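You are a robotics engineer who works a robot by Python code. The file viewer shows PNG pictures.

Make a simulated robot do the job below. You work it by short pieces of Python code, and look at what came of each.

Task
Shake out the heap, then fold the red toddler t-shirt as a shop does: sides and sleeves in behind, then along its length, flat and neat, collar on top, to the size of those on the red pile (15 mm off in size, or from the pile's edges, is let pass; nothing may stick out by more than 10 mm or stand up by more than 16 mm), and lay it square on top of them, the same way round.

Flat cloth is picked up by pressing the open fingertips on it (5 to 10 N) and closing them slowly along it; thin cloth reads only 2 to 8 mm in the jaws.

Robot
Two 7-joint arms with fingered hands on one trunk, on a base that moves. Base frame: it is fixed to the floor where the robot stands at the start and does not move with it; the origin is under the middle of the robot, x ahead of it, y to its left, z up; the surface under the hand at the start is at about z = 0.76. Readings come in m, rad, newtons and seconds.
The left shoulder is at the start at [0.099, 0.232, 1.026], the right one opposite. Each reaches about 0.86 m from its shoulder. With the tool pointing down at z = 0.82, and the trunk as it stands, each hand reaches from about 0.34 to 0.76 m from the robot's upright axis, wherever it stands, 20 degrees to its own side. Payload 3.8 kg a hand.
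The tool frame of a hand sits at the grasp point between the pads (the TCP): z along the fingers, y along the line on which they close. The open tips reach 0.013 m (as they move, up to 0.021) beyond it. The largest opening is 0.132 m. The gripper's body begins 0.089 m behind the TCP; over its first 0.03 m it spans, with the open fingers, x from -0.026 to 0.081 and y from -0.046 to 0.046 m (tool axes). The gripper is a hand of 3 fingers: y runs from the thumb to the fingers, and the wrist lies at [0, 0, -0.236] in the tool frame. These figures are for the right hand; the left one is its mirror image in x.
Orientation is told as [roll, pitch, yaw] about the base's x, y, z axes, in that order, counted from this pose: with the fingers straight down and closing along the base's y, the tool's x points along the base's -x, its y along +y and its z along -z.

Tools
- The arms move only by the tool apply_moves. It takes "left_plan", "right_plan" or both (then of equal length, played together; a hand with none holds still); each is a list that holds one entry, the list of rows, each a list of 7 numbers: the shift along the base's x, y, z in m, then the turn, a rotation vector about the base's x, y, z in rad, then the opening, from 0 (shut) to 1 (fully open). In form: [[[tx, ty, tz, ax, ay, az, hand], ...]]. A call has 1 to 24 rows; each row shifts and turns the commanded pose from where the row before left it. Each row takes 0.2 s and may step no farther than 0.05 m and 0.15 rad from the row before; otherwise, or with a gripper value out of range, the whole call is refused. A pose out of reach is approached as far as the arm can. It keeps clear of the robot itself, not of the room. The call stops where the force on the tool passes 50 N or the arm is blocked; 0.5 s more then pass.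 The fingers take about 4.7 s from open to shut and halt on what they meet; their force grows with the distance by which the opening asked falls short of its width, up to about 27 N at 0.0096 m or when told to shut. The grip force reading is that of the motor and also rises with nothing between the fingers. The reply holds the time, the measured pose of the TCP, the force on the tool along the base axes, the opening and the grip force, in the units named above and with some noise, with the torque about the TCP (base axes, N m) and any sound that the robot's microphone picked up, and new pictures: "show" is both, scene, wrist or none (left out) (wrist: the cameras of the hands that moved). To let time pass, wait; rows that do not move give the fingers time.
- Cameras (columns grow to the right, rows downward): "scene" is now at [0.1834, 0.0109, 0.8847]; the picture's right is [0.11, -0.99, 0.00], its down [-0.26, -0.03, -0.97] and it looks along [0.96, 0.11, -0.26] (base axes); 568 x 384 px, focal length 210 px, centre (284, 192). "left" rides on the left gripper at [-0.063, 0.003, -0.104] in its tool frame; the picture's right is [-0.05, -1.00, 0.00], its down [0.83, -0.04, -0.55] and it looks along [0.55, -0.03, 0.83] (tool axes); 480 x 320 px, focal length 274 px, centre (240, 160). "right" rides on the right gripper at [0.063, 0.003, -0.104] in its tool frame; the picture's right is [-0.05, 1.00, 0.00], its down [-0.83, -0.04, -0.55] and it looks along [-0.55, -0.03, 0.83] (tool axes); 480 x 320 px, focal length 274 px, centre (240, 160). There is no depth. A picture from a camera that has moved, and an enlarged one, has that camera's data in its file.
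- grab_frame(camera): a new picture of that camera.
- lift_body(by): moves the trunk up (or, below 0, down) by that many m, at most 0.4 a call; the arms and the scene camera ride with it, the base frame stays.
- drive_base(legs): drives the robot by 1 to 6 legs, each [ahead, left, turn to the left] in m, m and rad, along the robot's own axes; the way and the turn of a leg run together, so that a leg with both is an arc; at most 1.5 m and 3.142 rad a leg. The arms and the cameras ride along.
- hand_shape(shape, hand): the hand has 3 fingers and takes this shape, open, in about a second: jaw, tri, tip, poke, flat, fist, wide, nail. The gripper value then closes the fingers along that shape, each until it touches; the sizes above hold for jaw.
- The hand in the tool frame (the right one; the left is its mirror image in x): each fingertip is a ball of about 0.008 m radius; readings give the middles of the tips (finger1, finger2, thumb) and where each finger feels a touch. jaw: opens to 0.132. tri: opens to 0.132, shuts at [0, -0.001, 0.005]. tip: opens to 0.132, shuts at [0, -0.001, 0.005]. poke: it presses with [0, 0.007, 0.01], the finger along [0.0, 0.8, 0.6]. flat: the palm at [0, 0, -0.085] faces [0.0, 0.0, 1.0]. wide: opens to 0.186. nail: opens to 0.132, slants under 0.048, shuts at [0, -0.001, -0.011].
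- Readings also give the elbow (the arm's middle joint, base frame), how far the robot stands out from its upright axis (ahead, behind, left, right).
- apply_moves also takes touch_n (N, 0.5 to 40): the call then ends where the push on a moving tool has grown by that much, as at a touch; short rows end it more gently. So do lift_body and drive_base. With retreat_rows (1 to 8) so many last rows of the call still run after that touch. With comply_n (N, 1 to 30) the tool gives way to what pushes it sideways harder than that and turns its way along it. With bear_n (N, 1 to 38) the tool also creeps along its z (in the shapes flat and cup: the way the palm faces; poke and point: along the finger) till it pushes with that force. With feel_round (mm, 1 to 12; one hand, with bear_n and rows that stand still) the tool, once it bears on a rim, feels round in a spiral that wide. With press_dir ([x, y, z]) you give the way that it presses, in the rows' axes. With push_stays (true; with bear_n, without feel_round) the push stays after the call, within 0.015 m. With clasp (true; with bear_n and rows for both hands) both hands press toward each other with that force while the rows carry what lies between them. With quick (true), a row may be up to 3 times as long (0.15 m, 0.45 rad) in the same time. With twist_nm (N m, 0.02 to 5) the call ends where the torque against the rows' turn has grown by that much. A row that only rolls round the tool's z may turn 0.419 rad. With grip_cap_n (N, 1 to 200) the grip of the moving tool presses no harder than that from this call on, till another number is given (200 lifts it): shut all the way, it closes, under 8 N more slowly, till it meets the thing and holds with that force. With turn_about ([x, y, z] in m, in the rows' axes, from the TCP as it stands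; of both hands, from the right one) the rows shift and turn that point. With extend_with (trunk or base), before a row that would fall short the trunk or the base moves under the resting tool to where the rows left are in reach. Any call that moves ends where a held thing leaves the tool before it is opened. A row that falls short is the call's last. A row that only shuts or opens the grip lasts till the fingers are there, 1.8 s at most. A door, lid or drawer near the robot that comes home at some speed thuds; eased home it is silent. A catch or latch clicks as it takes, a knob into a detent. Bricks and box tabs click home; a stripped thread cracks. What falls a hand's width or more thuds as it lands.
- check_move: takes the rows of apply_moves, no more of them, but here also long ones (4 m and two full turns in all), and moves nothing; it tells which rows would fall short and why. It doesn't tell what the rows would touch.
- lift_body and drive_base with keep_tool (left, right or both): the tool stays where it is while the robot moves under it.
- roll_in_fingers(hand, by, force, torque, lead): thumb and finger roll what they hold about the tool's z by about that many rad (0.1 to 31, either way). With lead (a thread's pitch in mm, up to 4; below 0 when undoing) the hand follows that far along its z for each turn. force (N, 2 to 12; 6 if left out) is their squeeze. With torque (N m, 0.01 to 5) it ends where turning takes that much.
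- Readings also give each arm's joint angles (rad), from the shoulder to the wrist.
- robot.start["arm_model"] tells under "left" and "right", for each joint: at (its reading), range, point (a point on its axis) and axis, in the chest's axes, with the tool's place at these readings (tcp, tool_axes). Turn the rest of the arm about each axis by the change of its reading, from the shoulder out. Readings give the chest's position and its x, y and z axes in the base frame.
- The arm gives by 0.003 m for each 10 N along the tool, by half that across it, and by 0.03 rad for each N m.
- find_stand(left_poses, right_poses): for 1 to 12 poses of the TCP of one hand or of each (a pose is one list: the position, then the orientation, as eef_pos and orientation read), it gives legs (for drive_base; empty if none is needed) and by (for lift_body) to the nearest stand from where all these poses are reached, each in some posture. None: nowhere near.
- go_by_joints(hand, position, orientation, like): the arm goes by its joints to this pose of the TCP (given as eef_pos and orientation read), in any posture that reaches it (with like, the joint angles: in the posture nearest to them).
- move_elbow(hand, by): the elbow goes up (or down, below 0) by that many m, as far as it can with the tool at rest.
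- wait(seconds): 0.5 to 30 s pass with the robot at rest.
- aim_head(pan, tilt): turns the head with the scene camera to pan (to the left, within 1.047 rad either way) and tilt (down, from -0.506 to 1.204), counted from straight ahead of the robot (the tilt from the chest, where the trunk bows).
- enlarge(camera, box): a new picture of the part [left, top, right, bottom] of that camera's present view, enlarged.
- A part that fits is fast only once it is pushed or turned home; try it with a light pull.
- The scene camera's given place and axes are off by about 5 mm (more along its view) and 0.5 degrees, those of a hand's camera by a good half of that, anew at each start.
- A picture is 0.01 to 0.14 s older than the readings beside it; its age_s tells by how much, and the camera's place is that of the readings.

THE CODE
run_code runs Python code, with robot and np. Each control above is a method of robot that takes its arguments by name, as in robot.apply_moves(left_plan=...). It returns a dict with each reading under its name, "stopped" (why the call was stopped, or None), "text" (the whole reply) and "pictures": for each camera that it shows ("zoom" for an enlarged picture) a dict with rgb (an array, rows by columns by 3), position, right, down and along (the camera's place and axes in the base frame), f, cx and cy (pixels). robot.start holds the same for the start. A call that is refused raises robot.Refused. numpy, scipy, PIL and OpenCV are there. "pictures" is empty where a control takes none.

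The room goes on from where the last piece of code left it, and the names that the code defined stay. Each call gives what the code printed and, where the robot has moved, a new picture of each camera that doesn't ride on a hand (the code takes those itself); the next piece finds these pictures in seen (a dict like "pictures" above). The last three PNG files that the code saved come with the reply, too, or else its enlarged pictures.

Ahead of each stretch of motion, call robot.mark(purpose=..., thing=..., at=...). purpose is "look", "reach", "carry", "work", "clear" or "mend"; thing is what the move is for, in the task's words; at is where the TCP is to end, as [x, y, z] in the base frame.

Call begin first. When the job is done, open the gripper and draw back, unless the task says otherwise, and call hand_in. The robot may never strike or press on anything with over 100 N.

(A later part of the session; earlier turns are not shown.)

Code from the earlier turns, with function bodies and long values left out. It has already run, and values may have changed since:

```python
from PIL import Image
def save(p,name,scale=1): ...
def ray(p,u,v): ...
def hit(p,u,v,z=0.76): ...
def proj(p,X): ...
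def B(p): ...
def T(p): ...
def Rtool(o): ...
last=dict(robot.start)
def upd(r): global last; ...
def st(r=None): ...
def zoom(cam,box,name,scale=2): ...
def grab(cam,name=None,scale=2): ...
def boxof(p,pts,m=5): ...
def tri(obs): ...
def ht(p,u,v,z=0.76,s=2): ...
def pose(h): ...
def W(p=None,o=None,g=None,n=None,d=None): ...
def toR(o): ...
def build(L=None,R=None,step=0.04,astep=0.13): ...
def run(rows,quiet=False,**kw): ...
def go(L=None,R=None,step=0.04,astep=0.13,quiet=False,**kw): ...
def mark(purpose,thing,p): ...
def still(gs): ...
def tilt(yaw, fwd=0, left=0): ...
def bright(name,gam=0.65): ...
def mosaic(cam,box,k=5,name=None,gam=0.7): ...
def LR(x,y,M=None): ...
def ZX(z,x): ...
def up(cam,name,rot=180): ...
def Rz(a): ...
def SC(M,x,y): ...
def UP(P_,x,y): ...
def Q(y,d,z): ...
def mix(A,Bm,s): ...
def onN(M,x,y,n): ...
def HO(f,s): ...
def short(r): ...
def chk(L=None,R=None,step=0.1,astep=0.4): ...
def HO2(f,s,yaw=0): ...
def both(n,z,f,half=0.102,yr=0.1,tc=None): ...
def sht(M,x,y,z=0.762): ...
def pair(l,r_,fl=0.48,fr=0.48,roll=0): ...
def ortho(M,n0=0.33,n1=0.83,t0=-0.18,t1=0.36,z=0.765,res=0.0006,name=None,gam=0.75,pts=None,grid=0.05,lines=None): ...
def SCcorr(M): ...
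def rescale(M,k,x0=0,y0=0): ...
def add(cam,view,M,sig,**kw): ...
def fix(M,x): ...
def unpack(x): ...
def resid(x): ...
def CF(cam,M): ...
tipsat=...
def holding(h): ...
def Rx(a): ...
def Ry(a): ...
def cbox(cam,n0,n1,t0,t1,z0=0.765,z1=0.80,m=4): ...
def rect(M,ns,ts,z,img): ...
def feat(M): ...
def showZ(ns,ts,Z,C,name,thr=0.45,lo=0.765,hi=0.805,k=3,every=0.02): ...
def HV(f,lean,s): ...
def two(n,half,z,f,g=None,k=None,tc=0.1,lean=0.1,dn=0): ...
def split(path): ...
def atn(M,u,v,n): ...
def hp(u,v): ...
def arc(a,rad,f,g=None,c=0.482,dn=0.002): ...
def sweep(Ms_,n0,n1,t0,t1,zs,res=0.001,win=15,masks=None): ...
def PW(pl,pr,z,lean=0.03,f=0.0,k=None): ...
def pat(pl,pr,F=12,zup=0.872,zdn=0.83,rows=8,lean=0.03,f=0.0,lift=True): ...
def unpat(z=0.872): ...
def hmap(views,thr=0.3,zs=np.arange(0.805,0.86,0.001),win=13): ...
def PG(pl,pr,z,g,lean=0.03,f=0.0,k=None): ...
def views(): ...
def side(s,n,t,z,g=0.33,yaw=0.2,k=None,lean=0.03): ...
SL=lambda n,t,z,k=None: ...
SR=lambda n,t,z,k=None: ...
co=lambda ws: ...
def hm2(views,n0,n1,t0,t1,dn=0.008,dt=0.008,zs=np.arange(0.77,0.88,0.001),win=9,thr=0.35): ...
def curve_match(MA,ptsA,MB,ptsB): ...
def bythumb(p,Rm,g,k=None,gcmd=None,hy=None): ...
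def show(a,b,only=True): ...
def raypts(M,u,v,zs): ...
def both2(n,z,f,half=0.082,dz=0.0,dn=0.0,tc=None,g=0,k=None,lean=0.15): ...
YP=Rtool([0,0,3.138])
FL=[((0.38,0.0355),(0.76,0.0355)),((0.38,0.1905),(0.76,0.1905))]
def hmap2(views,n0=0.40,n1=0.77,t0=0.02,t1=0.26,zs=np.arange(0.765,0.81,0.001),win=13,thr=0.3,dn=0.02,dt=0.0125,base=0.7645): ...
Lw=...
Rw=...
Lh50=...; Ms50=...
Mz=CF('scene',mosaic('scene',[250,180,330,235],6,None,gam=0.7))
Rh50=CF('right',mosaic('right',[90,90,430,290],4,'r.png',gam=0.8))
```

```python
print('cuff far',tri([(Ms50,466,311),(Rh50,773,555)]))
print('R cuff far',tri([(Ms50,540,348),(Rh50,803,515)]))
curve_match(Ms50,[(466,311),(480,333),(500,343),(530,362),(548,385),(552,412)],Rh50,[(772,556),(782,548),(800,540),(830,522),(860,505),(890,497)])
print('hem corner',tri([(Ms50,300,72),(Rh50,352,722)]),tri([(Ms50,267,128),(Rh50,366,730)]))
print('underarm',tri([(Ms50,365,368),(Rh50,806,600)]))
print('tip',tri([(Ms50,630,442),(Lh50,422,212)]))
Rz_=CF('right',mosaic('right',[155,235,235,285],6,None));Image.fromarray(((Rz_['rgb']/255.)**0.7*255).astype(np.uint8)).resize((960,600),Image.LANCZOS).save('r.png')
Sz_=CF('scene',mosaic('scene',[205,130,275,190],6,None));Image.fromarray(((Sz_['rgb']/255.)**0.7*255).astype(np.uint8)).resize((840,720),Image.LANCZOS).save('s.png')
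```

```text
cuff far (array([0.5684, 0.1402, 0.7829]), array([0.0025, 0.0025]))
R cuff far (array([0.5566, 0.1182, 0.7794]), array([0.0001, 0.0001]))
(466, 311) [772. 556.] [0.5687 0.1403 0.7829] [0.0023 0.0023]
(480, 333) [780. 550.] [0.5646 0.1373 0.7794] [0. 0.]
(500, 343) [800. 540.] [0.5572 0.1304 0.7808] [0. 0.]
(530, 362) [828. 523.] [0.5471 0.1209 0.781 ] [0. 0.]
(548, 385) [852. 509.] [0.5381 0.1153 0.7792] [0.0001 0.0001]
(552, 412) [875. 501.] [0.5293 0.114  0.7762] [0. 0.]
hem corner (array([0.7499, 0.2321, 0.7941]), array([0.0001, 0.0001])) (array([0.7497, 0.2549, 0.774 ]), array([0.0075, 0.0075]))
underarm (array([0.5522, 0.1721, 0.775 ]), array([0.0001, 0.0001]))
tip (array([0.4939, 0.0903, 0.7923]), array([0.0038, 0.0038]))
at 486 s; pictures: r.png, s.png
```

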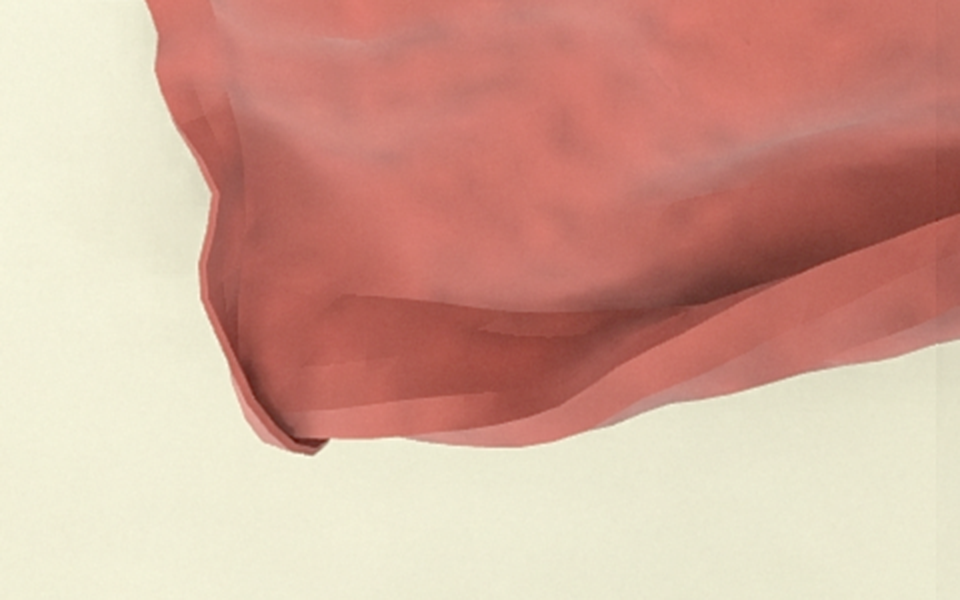

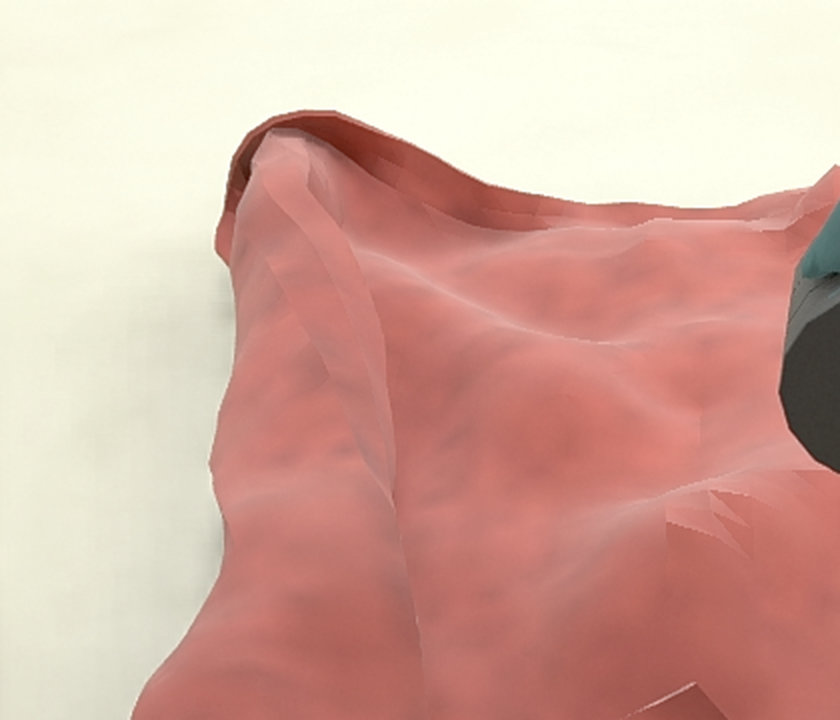

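```python
RS=HV(-0.05,0.05,1)
Lw=[W([0.53,0.11,0.85],Rx(0.3)@YP,0.24),W([0.66,0.20,0.86],Rx(0.05)@YP,0.24),W([0.724,0.230,0.825],YP,0.24),W(None,None,0.24)]
Rw=[W([0.60,-0.12,0.97],None,0.4),W([0.54,-0.02,0.92],HV(0,0.03,1),0.4),W([0.50,0.10,0.875],RS,0.4),W([0.49,0.181,0.83],RS,0.4)]
if chk(co(Lw+[W([0.724,0.23,0.783]),W([0.724,0.14,0.79],Rx(0.2)@YP)]),co(Rw+[W([0.49,0.18,0.782]),W([0.49,0.14,0.778])]),step=0.05):
    mark('reach','red toddler t-shirt: left hem corner and left sleeve',[0.724,0.23,0.785])
    go(Lw,Rw,step=0.03)
    Lh51=CF('left',mosaic('left',[100,0,380,260],4,'l.png',gam=0.8));Rh51=CF('right',mosaic('right',[60,0,420,280],3,'r.png',gam=0.8))
    print([q.round(4) for q in tipsat('left',0)],[q.round(4) for q in tipsat('right',0)])
    a=ortho(Lh51,0.65,0.78,0.16,0.29,0.788,0.0002,pts=tipsat('left',0),grid=0.02)
    b=ortho(Rh51,0.41,0.58,0.09,0.23,0.785,0.00026,pts=tipsat('right',0),grid=0.02,lines=FL)
    h=min(a.shape[0],b.shape[0]);Image.fromarray(np.hstack([a[:h],b[:h]])).save('o1.png')
```

```text
['every row is in reach']
  >> left joints allow a turn about the tool's z of: [5.236, -1.047] | right joints allow a turn about the tool's z of: [4.538, -1.396]
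left T [0.7239 0.2303 0.8252] rpyT [-0.005 -0.005  3.136] F [0.1 0.1 0.1] w 0.0315 gf 0.1 q [ 2.12  0.63 -2.09  1.05 -0.94  1.1   2.2 ]
right T [0.4901 0.1809 0.8303] rpyT [ 0.046 -0.047  1.572] F [ 0.6  0.5 -0.2] w 0.0529 gf 0.1 q [ 1.83  0.46 -1.36  1.73  1.51 -1.45 -1.49]
stopped None t 489.9
[array([0.7123, 0.2071, 0.8198]), array([0.7352, 0.2061, 0.8193]), array([0.7247, 0.2556, 0.822 ])] [array([0.456 , 0.169 , 0.8267]), array([0.4557, 0.1931, 0.827 ]), array([0.526 , 0.1814, 0.8244])]
at 490 s; pictures: scene, l.png, r.png, o1.png
```

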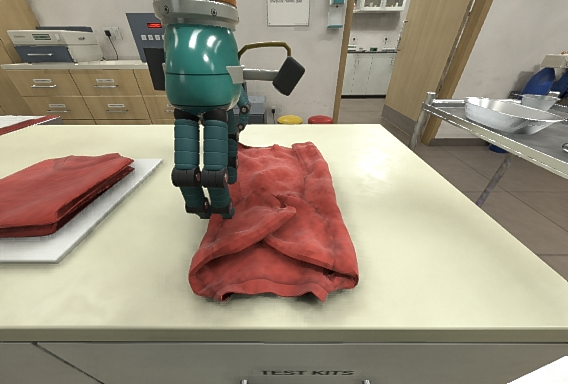

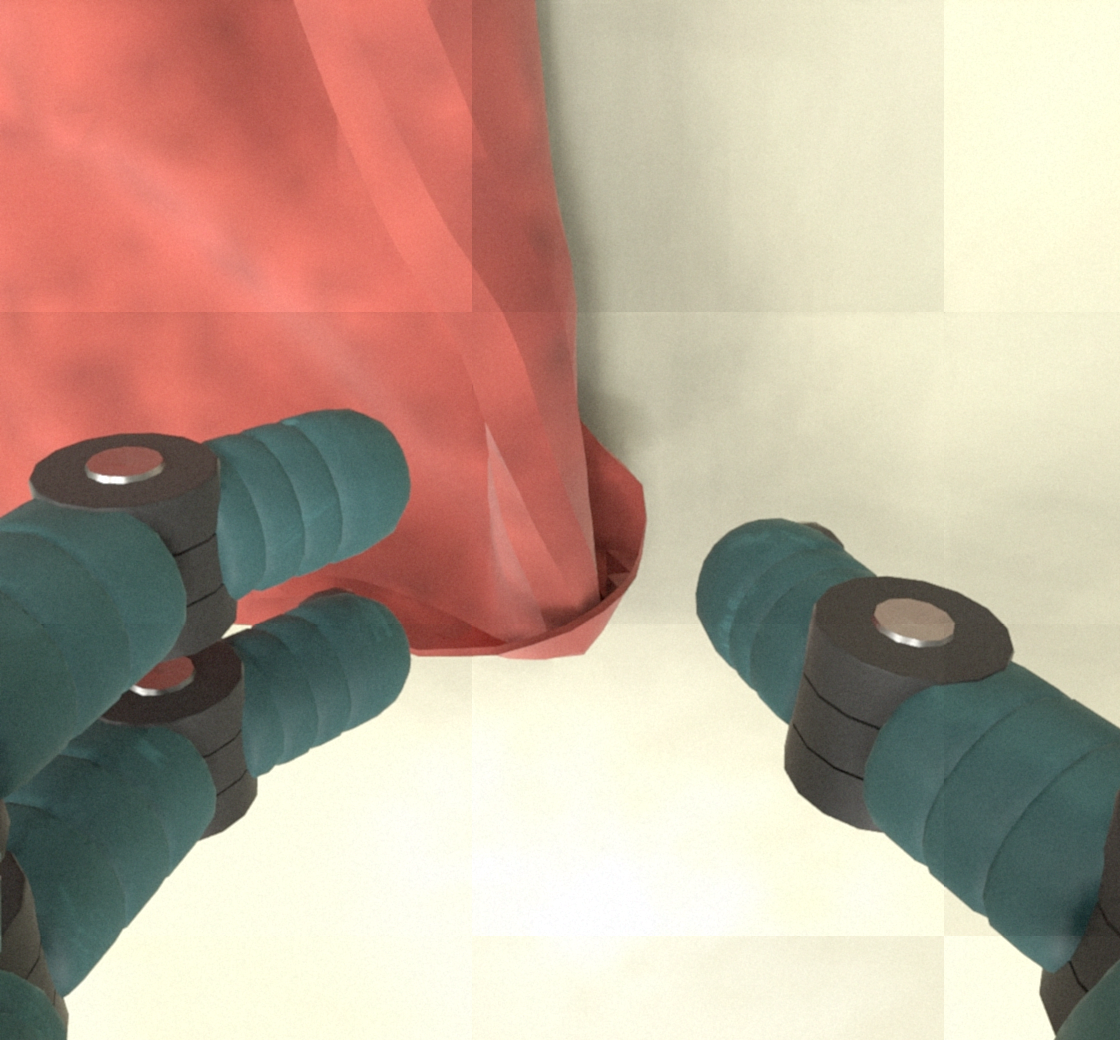

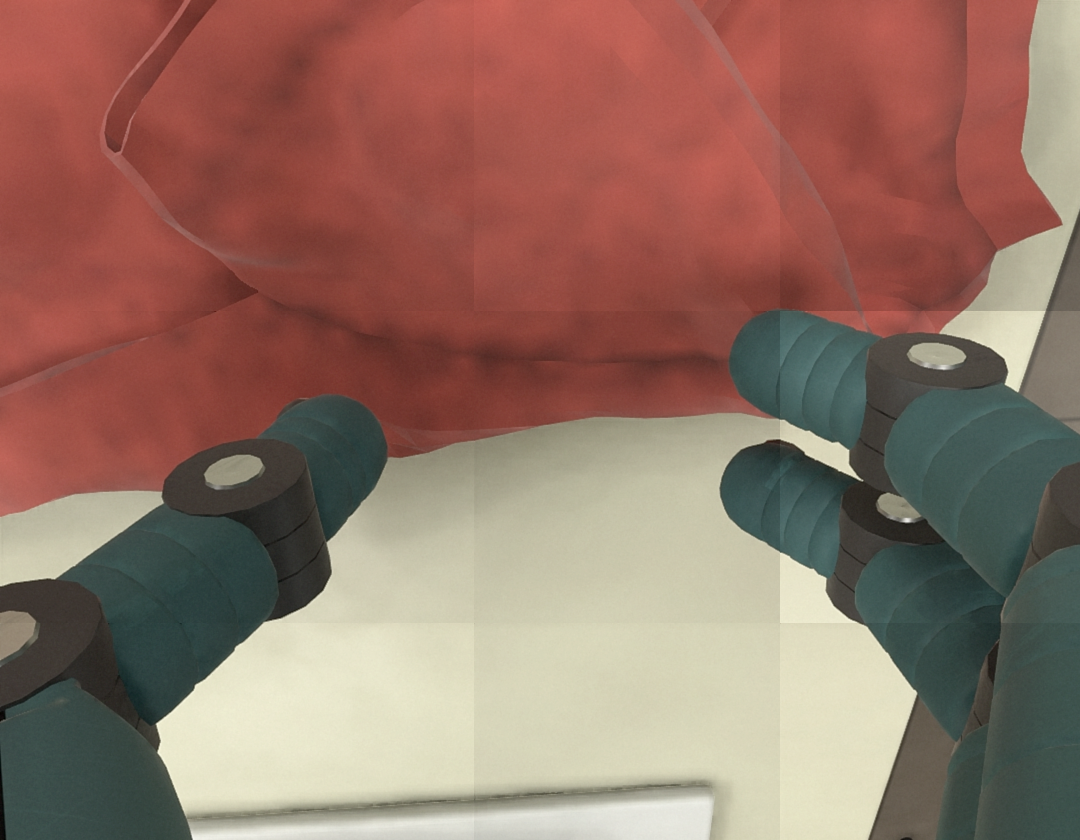

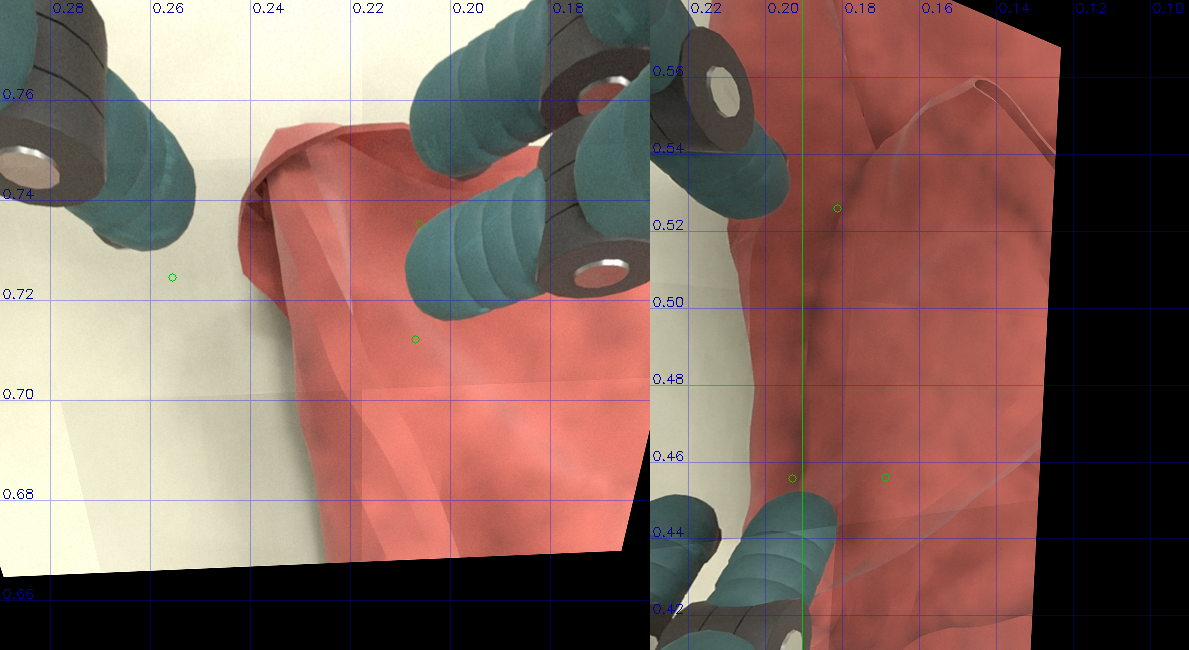

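```python
Lw=[W([0.708,0.222,0.803],YP,0.24,n=2),W([0.706,0.221,0.7855],YP,0.24,n=2)]+[W([0.706,0.221+0.001*k/6,0.7855],None,max(0,0.24*(1-k/6))) for k in range(1,7)]+[W(None,None,0,n=4)]
Rw=[W([0.495,0.175,0.812],RS,0.4,n=2),W([0.495,0.175,0.80],RS,0.4,n=2)]+[W([0.495,0.175,0.80-0.016*k/6],None,0.4) for k in range(1,7)]+[W(None,None,0.4,n=4)]
mark('work','red toddler t-shirt: draw the left side in',[0.706,0.15,0.79])
go(Lw,Rw,quiet=True);print(holding('left'),last['left_gripper_force'])
if holding('left')[0]<-0.003:
    Lw=[W([0.707,0.214,0.797],YP,0,n=2),W([0.708,0.192,0.806],Rx(0.08)@YP,0,n=3),W([0.709,0.170,0.803],Rx(0.15)@YP,0,n=3)]
    Rw=[W([0.495,0.171,0.784],None,0.4,n=2),W([0.495,0.162,0.784],None,0.4,n=3),W([0.495,0.153,0.784],None,0.4,n=3)]
    go(Lw,Rw,quiet=True);print(holding('left'))
Ms52=CF('scene',mosaic('scene',[170,125,420,320],5,'s.png',gam=0.75))
Lh52=CF('left',mosaic('left',[100,0,380,260],3,'l.png',gam=0.8));Rh52=CF('right',mosaic('right',[0,0,420,280],3,'r.png',gam=0.8))
```

```text
>> left joints allow a turn about the tool's z of: [5.411, -0.873] | right joints allow a turn about the tool's z of: [4.712, -1.396]
(-0.0054, 0.0098) 27.0
  >> left joints allow a turn about the tool's z of: [5.411, -0.698] | right joints allow a turn about the tool's z of: [4.712, -1.396]
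(-0.0049, 0.0093)
at 498 s; pictures: scene, s.png, l.png, r.png
```

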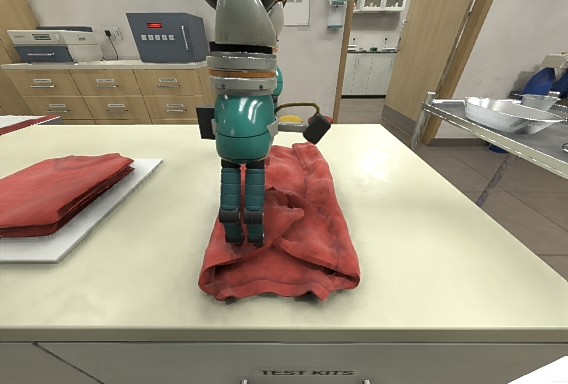

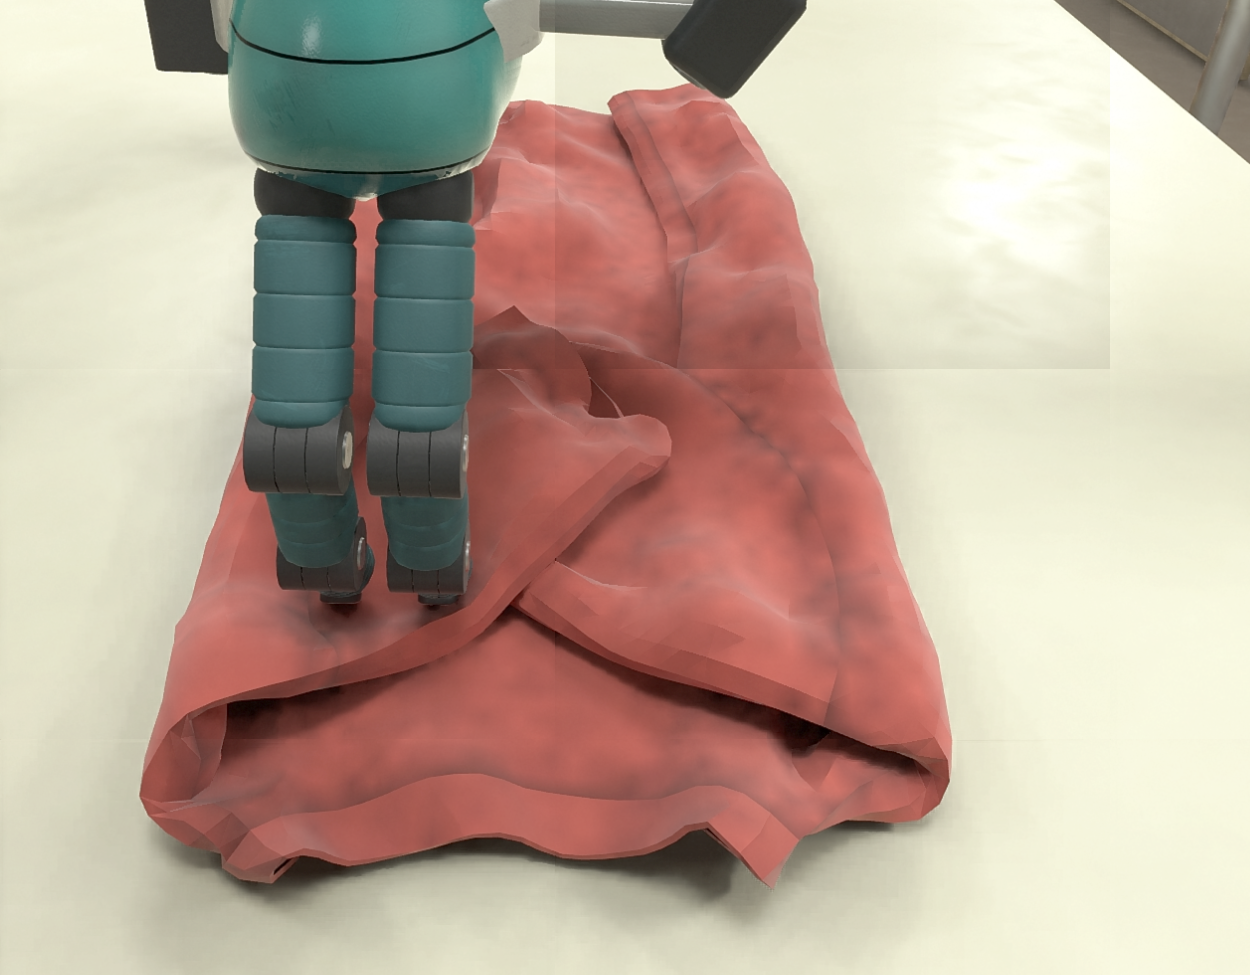

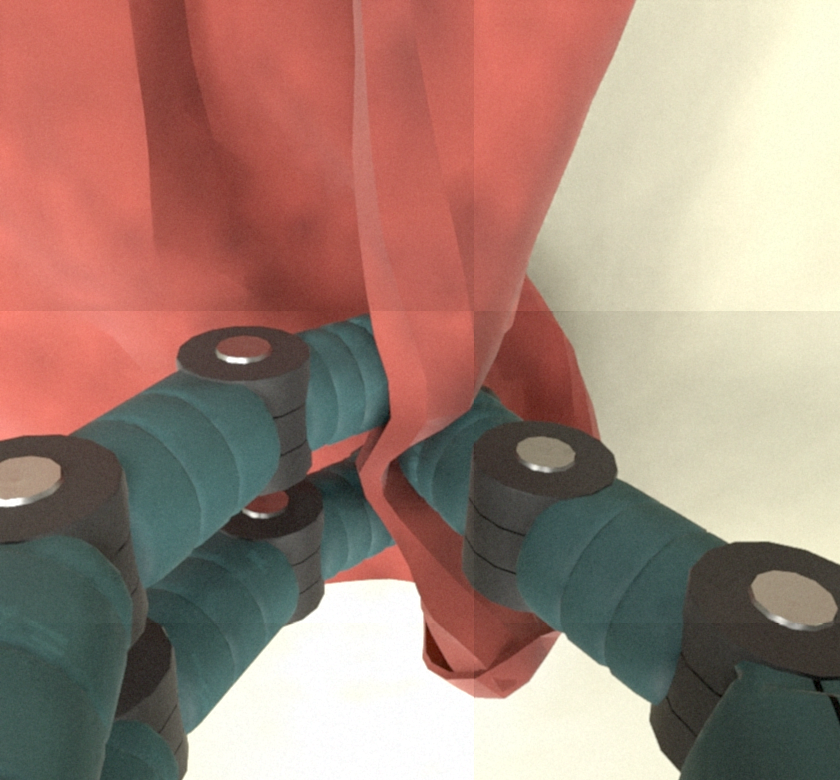

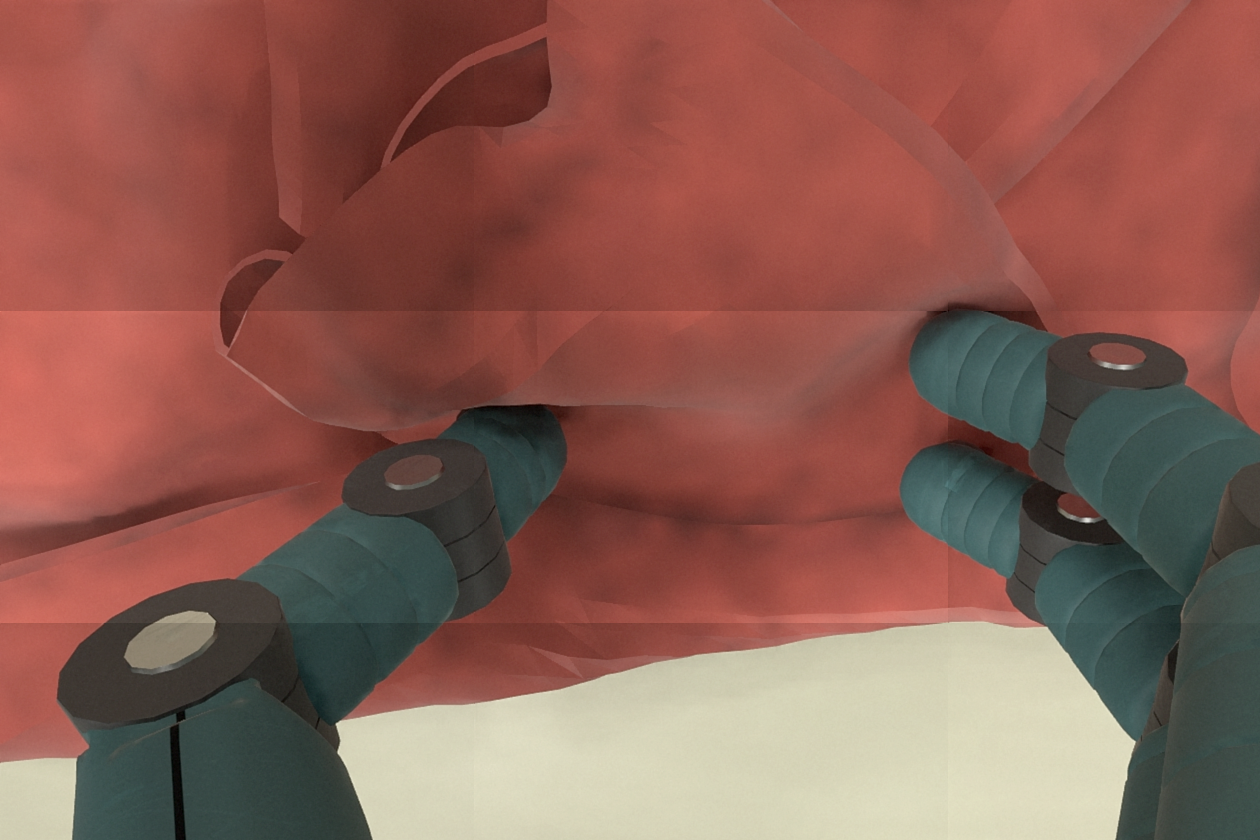

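```python
Lh52=CF('left',mosaic('left',[0,0,480,280],2,None));Rh52b=CF('right',mosaic('right',[0,0,480,320],2,None))
a=ortho(Ms52,0.36,0.80,0.0,0.26,z=0.778,lines=FL,grid=0.02,res=0.0005)
b=ortho(Lh52,0.36,0.80,0.08,0.26,z=0.778,lines=FL,grid=0.02,res=0.0005)
c_=ortho(Rh52b,0.36,0.80,0.08,0.26,z=0.778,lines=FL,grid=0.02,res=0.0005)
Image.fromarray(np.hstack([a,b,c_])).save('o1.png')
print('cuff far',tri([(Ms52,514,306),(Rh52,228,354)]))
print('cuff notch',tri([(Ms52,590,412),(Rh52,550,100)]))
curve_match(Ms52,[(514,306),(530,325),(555,330),(578,350),(590,385),(590,412)],Rh52,[(228,354),(255,295),(300,240),(380,165),(450,127),(520,124),(550,100),(548,30)])
```

```text
cuff far (array([0.5517, 0.125 , 0.7977]), array([0.0004, 0.0004]))
cuff notch (array([0.5124, 0.1028, 0.7897]), array([0.0005, 0.0005]))
(514, 306) [228. 354.] [0.5517 0.125  0.7977] [0.0004 0.0004]
(530, 325) [252. 302.] [0.5492 0.1206 0.7929] [0. 0.]
(555, 330) [295. 246.] [0.5397 0.113  0.7977] [0. 0.]
(578, 350) [371. 174.] [0.5299 0.1064 0.7977] [0. 0.]
(590, 385) [490. 125.] [0.5178 0.1032 0.7948] [0. 0.]
(590, 412) [539. 109.] [0.5137 0.1033 0.7888] [0. 0.]
at 498 s; pictures: o1.png
```

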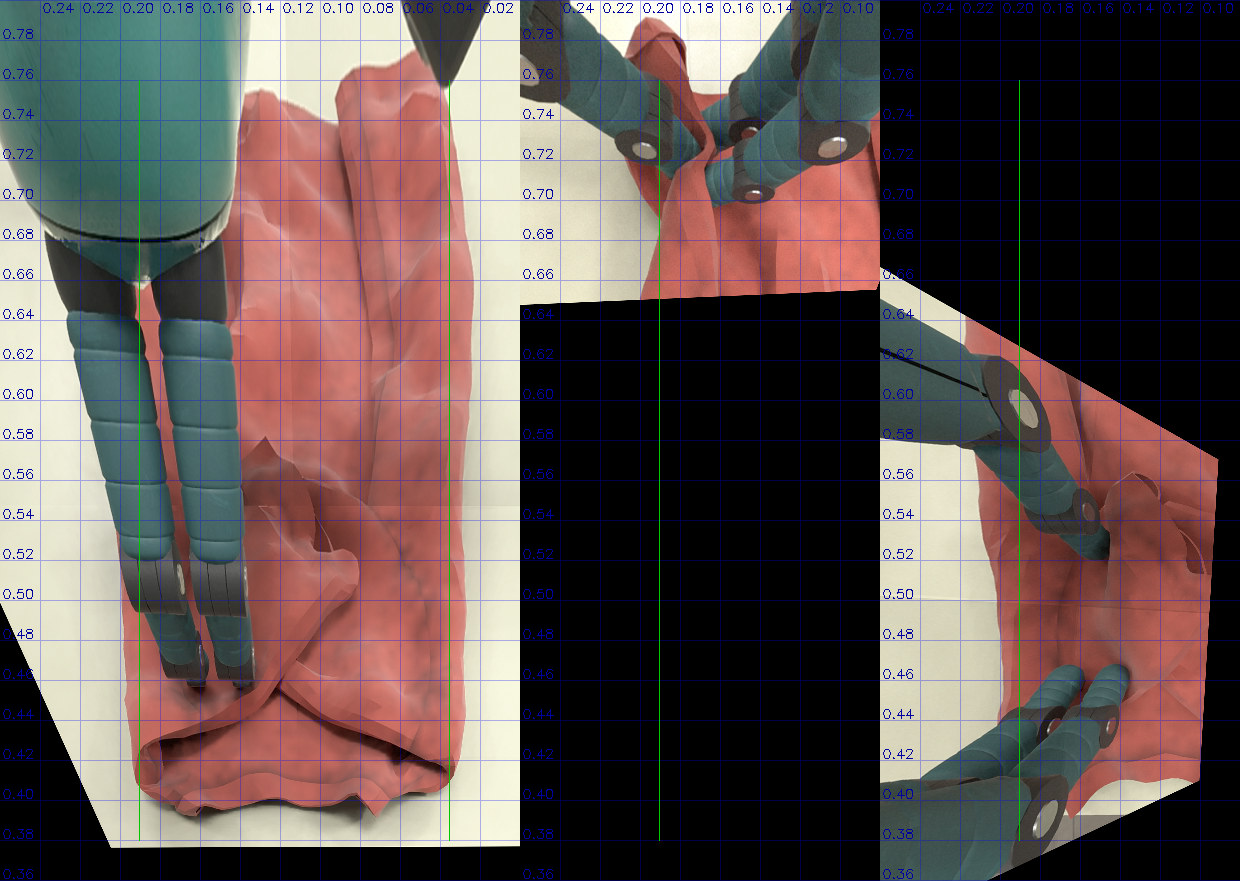

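```python
RC=Rz(0.65)@Rx(0.15)@Rtool([0,0,0])
Lw=[W([0.710,0.160,0.797],Rx(0.22)@YP,0,n=2),W([0.711,0.150,0.790],Rx(0.3)@YP,0,n=3),W(None,None,0,n=3)]
Rw=[W([0.495,0.154,0.815],None,0.4,n=2),W([0.51,0.13,0.83],Rz(1.15)@Rx(0.05)@Rtool([0,0,0]),0.24,n=3),W([0.529,0.108,0.822],RC,0.24,n=3)]
if chk(co(Lw+[W()]),co(Rw+[W([0.529,0.108,0.788])]),step=0.05):
    mark('reach','red toddler t-shirt: left cuff',[0.529,0.108,0.79])
    go(Lw,Rw,step=0.03)
    print(holding('left'),[q.round(4) for q in tipsat('right',0)])
    Ms53=CF('scene',mosaic('scene',[170,125,420,320],5,'s.png',gam=0.75))
    Rh53=CF('right',mosaic('right',[100,0,420,280],4,'r.png',gam=0.8))
    ortho(Rh53,0.47,0.60,0.06,0.20,0.79,0.0002,pts=tipsat('right',0),grid=0.02,name='o1.png')
```

```text
['every row is in reach']
  >> left joints allow a turn about the tool's z of: [5.236, -0.698] | right joints allow a turn about the tool's z of: [3.84, -2.094]
left T [0.711  0.1508 0.7892] rpyT [-0.293 -0.004  3.136] F [-0.1  0.4  0.6] w 0.0 gf 26.9 q [ 2.07  0.2  -2.17  0.67 -1.    1.32  2.34]
right T [0.5283 0.1078 0.822 ] rpyT [ 0.148 -0.002  0.654] F [ 0.4  0.8 -0.3] w 0.0313 gf 0.1 q [ 1.71  0.7  -1.3   1.79  1.54 -1.4  -0.78]
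stopped None t 500.2
(-0.0049, 0.0093) [array([0.5047, 0.119 , 0.8207]), array([0.523 , 0.1336, 0.8205]), array([0.5428, 0.0891, 0.8153])]
at 500 s; pictures: scene, s.png, r.png, o1.png
```

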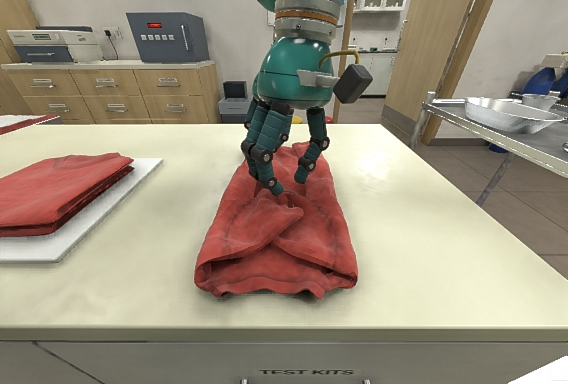

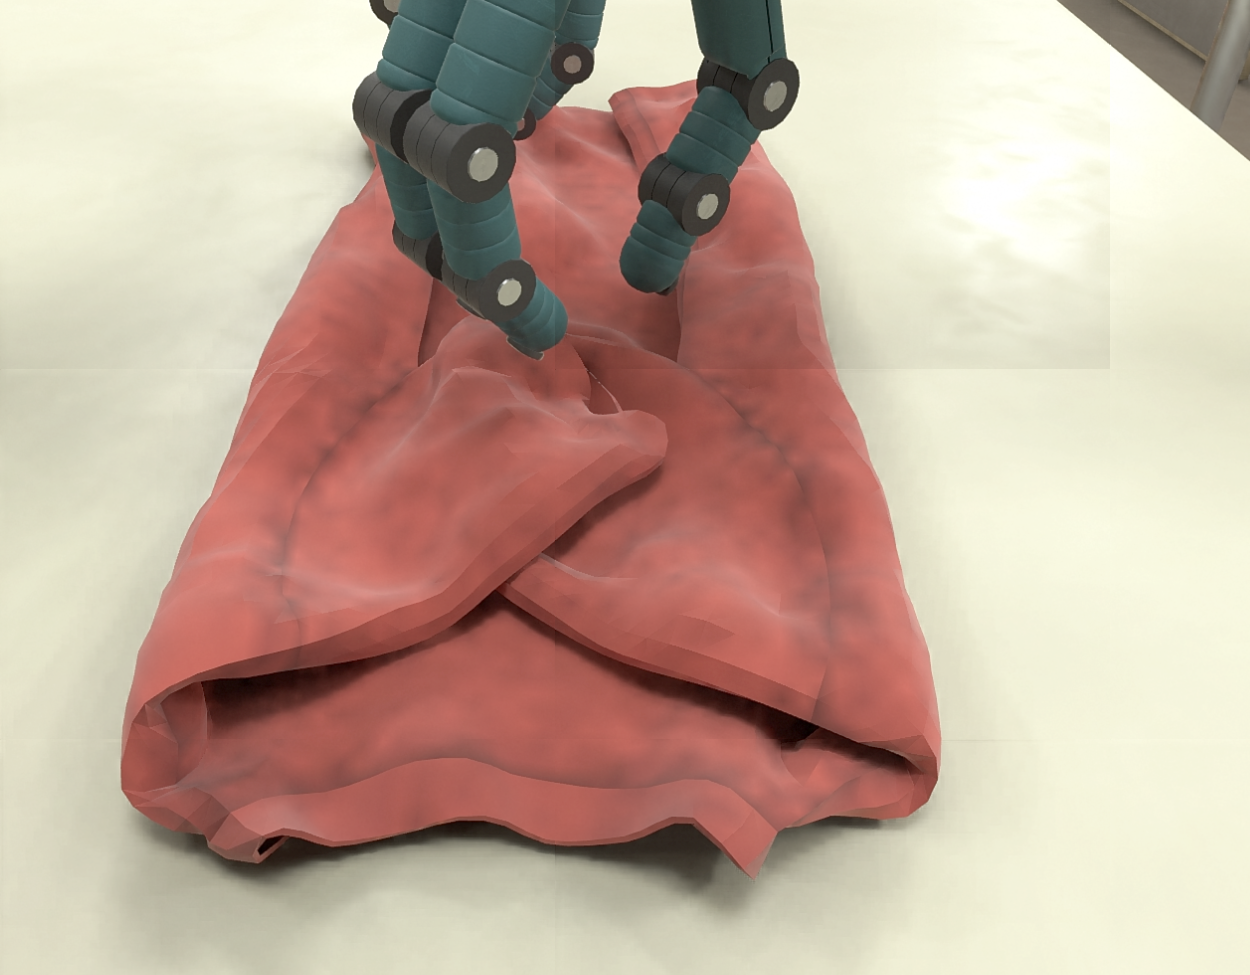

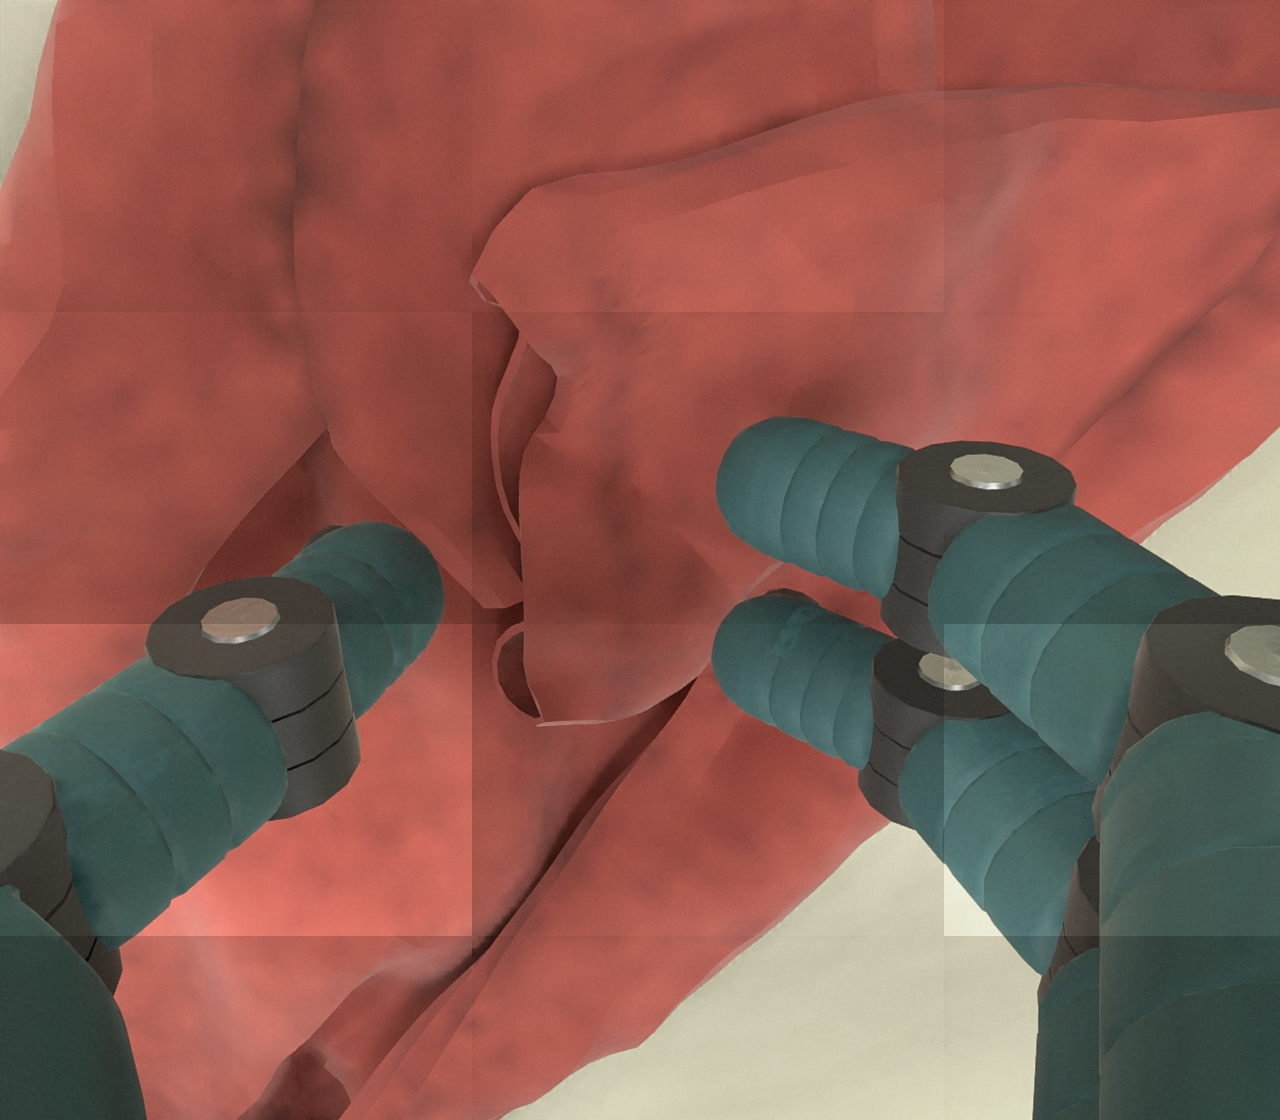

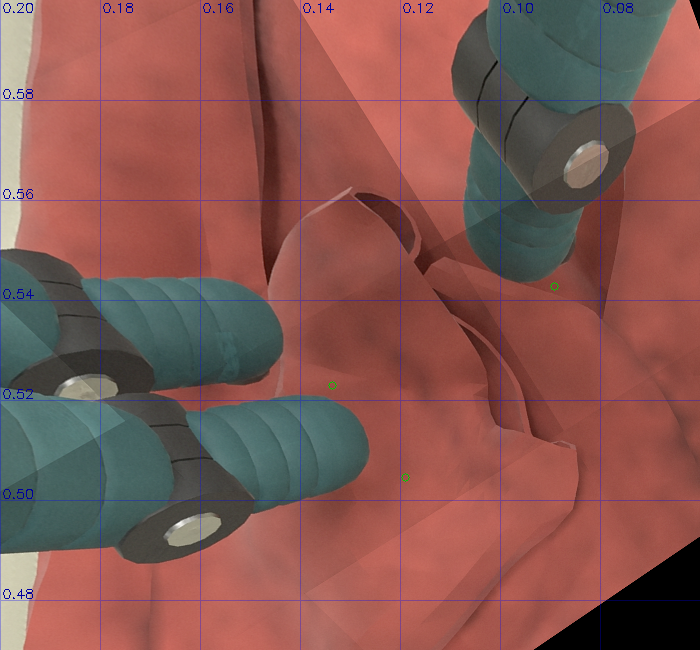

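```python
RC=Rz(0.6)@Rx(0.3)@Rtool([0,0,0]);yv=np.array([-np.sin(0.6),np.cos(0.6),0])
th0=np.array([0.534,0.084,0.781])
Rw=[bythumb(th0+[0,0,0.018],RC,0.24,2),bythumb(th0,RC,0.24,3)]
for k in range(1,7):
    a=k/6;Rw.append(bythumb(th0+yv*0.031*a+[0,0,0.004*a*a],RC,max(0,0.24*(1-a)),1,hy=max(0.005,0.008+0.24*(1-a)*0.066)))
Rw.append(W(None,None,0,n=4))
mark('work','red toddler t-shirt: pinch the left cuff',Rw[-2]['p'])
go(None,Rw,quiet=True);print(holding('right'),last['right_gripper_force'],pose('right')[0])
p0=pose('right')[0]
if holding('right')[0]<-0.002:
    mark('work','red toddler t-shirt: draw the left sleeve flat',p0+[0,-0.025,0])
    go(None,[W(p0+[0.001,-0.008,0.008],None,0,n=2),W(p0+[0.001,-0.022,0.006],None,0,n=3)],quiet=True)
print(holding('right'))
Ms54=CF('scene',mosaic('scene',[170,125,420,320],5,'s.png',gam=0.75))
Rh54=CF('right',mosaic('right',[100,0,480,300],3,'r.png',gam=0.8))
ortho(Ms54,0.36,0.80,0.0,0.26,z=0.776,lines=FL,grid=0.02,res=0.0005,name='o1.png');None
```

```text
>> right joints allow a turn about the tool's z of: [3.84, -2.094]
(-0.0015, 0.0023) 26.9 [0.5133 0.115  0.7913]
(-0.0015, 0.0023)
at 514 s; pictures: scene, s.png, r.png, o1.png
```

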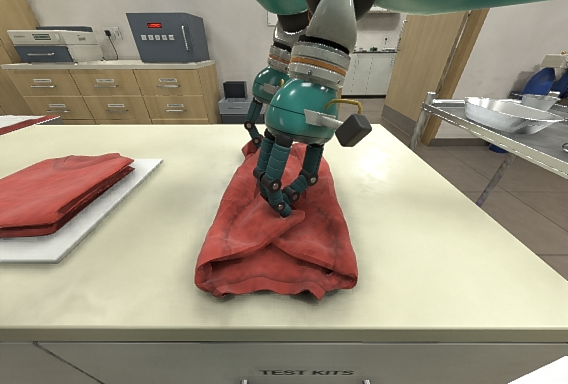

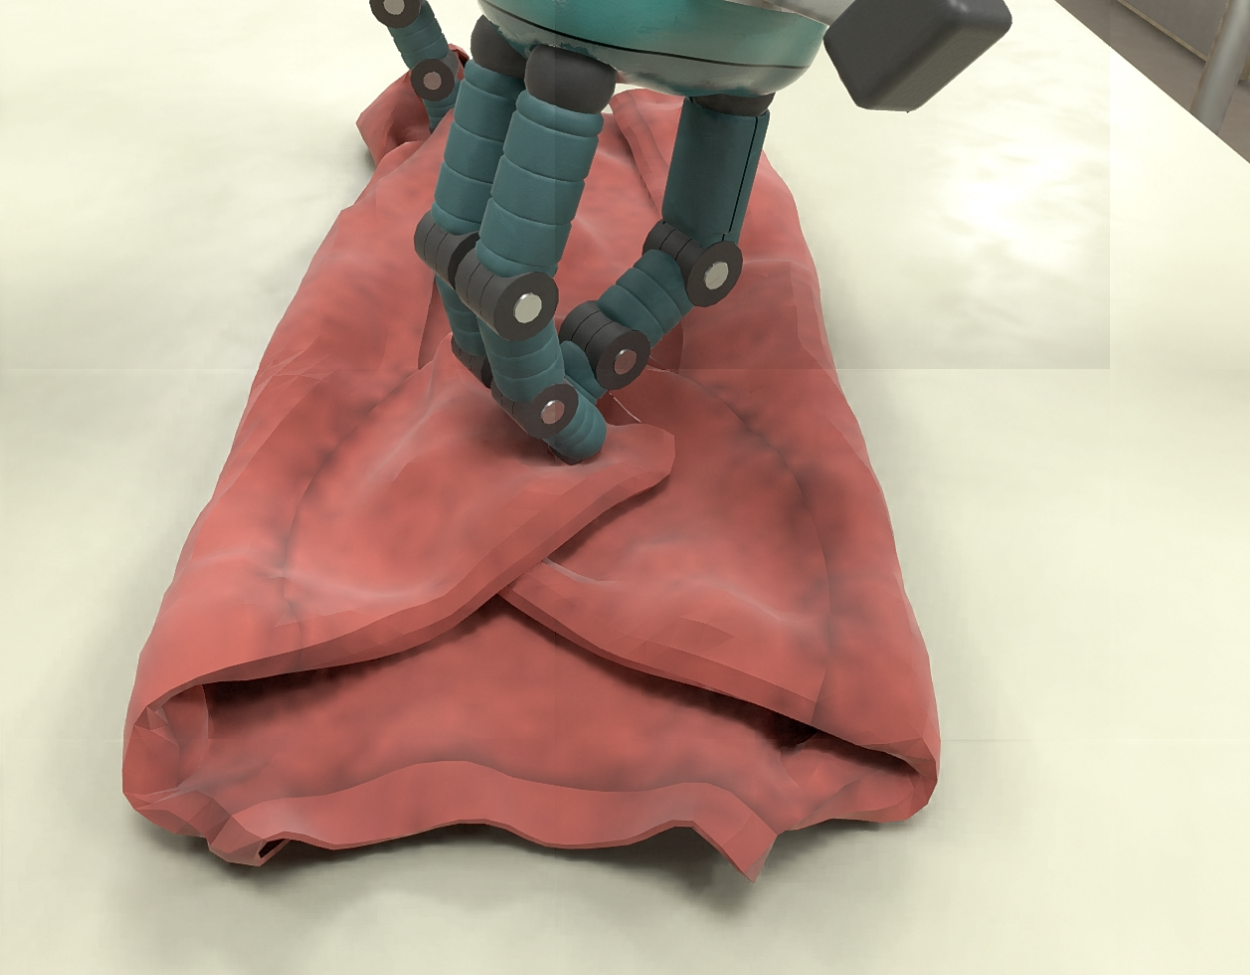

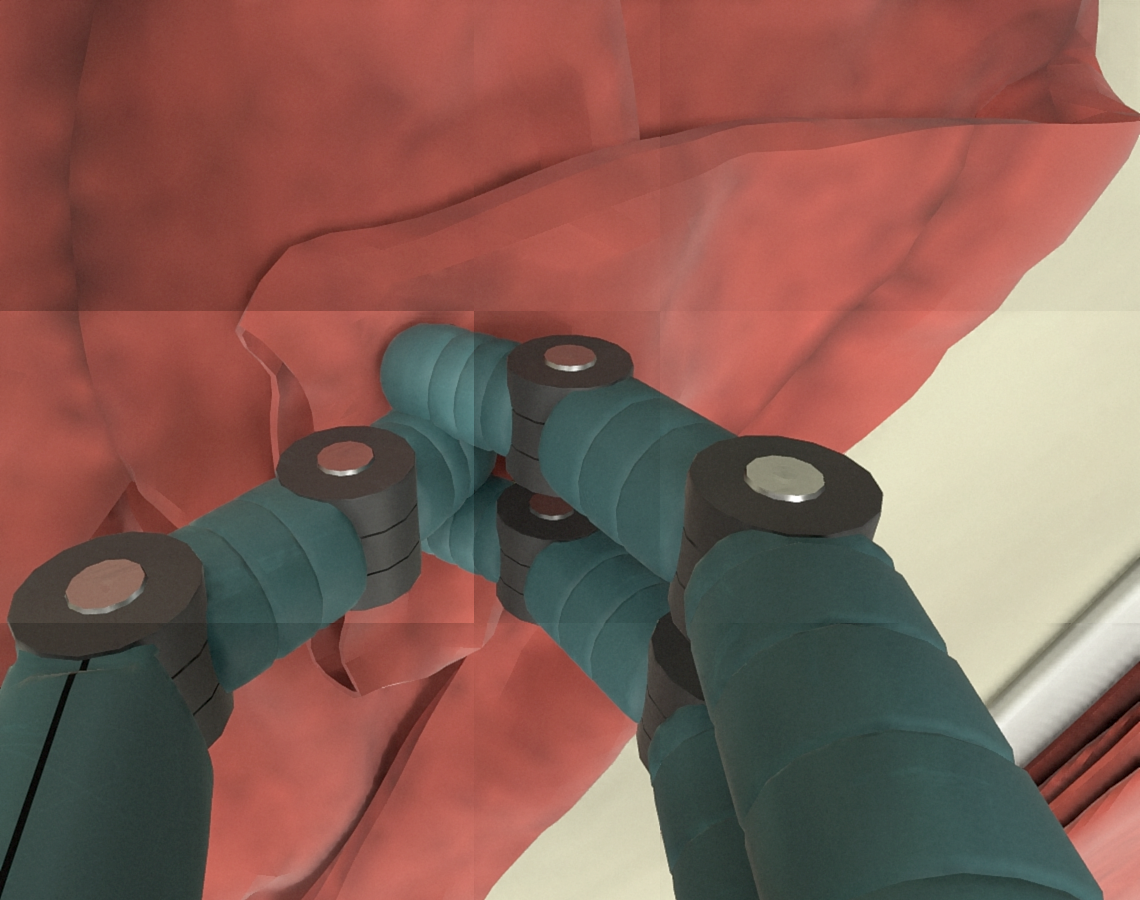

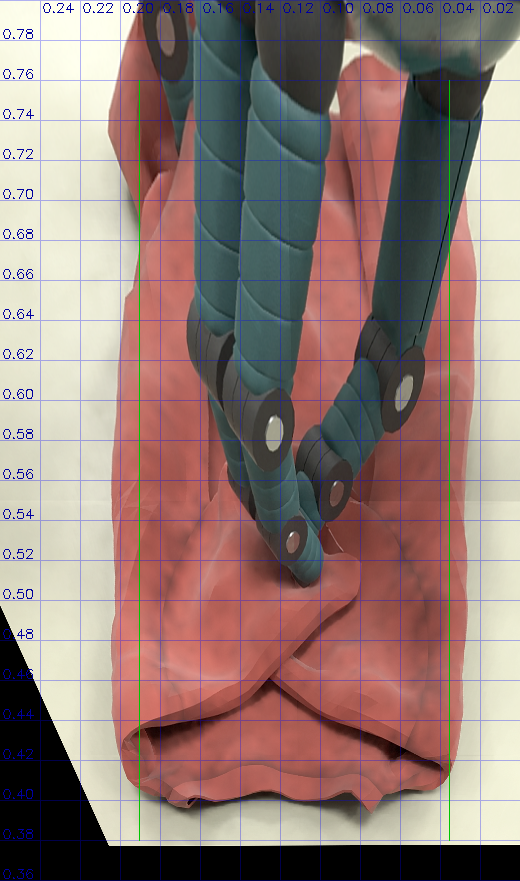

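```python
RC2=Rz(0.6)@Rx(0.1)@Rtool([0,0,0])
mark('work','red toddler t-shirt: draw the left sleeve flat',[0.515,0.09,0.784])
go(None,[W([0.514,0.116,0.783],RC2,0,n=3),W([0.515,0.096,0.783],None,0,n=5)],quiet=True);print(T(last['right_contact_force']).round(1))
Ms55=CF('scene',mosaic('scene',[170,125,420,320],5,'s.png',gam=0.75))
Rh55=CF('right',mosaic('right',[100,0,480,300],3,'r.png',gam=0.8))
ortho(Ms55,0.36,0.80,0.0,0.26,z=0.776,lines=FL,grid=0.02,res=0.0005,name='o1.png');None
```

```text
>> right joints allow a turn about the tool's z of: [3.665, -2.269]
[0.6 1.2 0.2]
at 517 s; pictures: scene, s.png, r.png, o1.png
```

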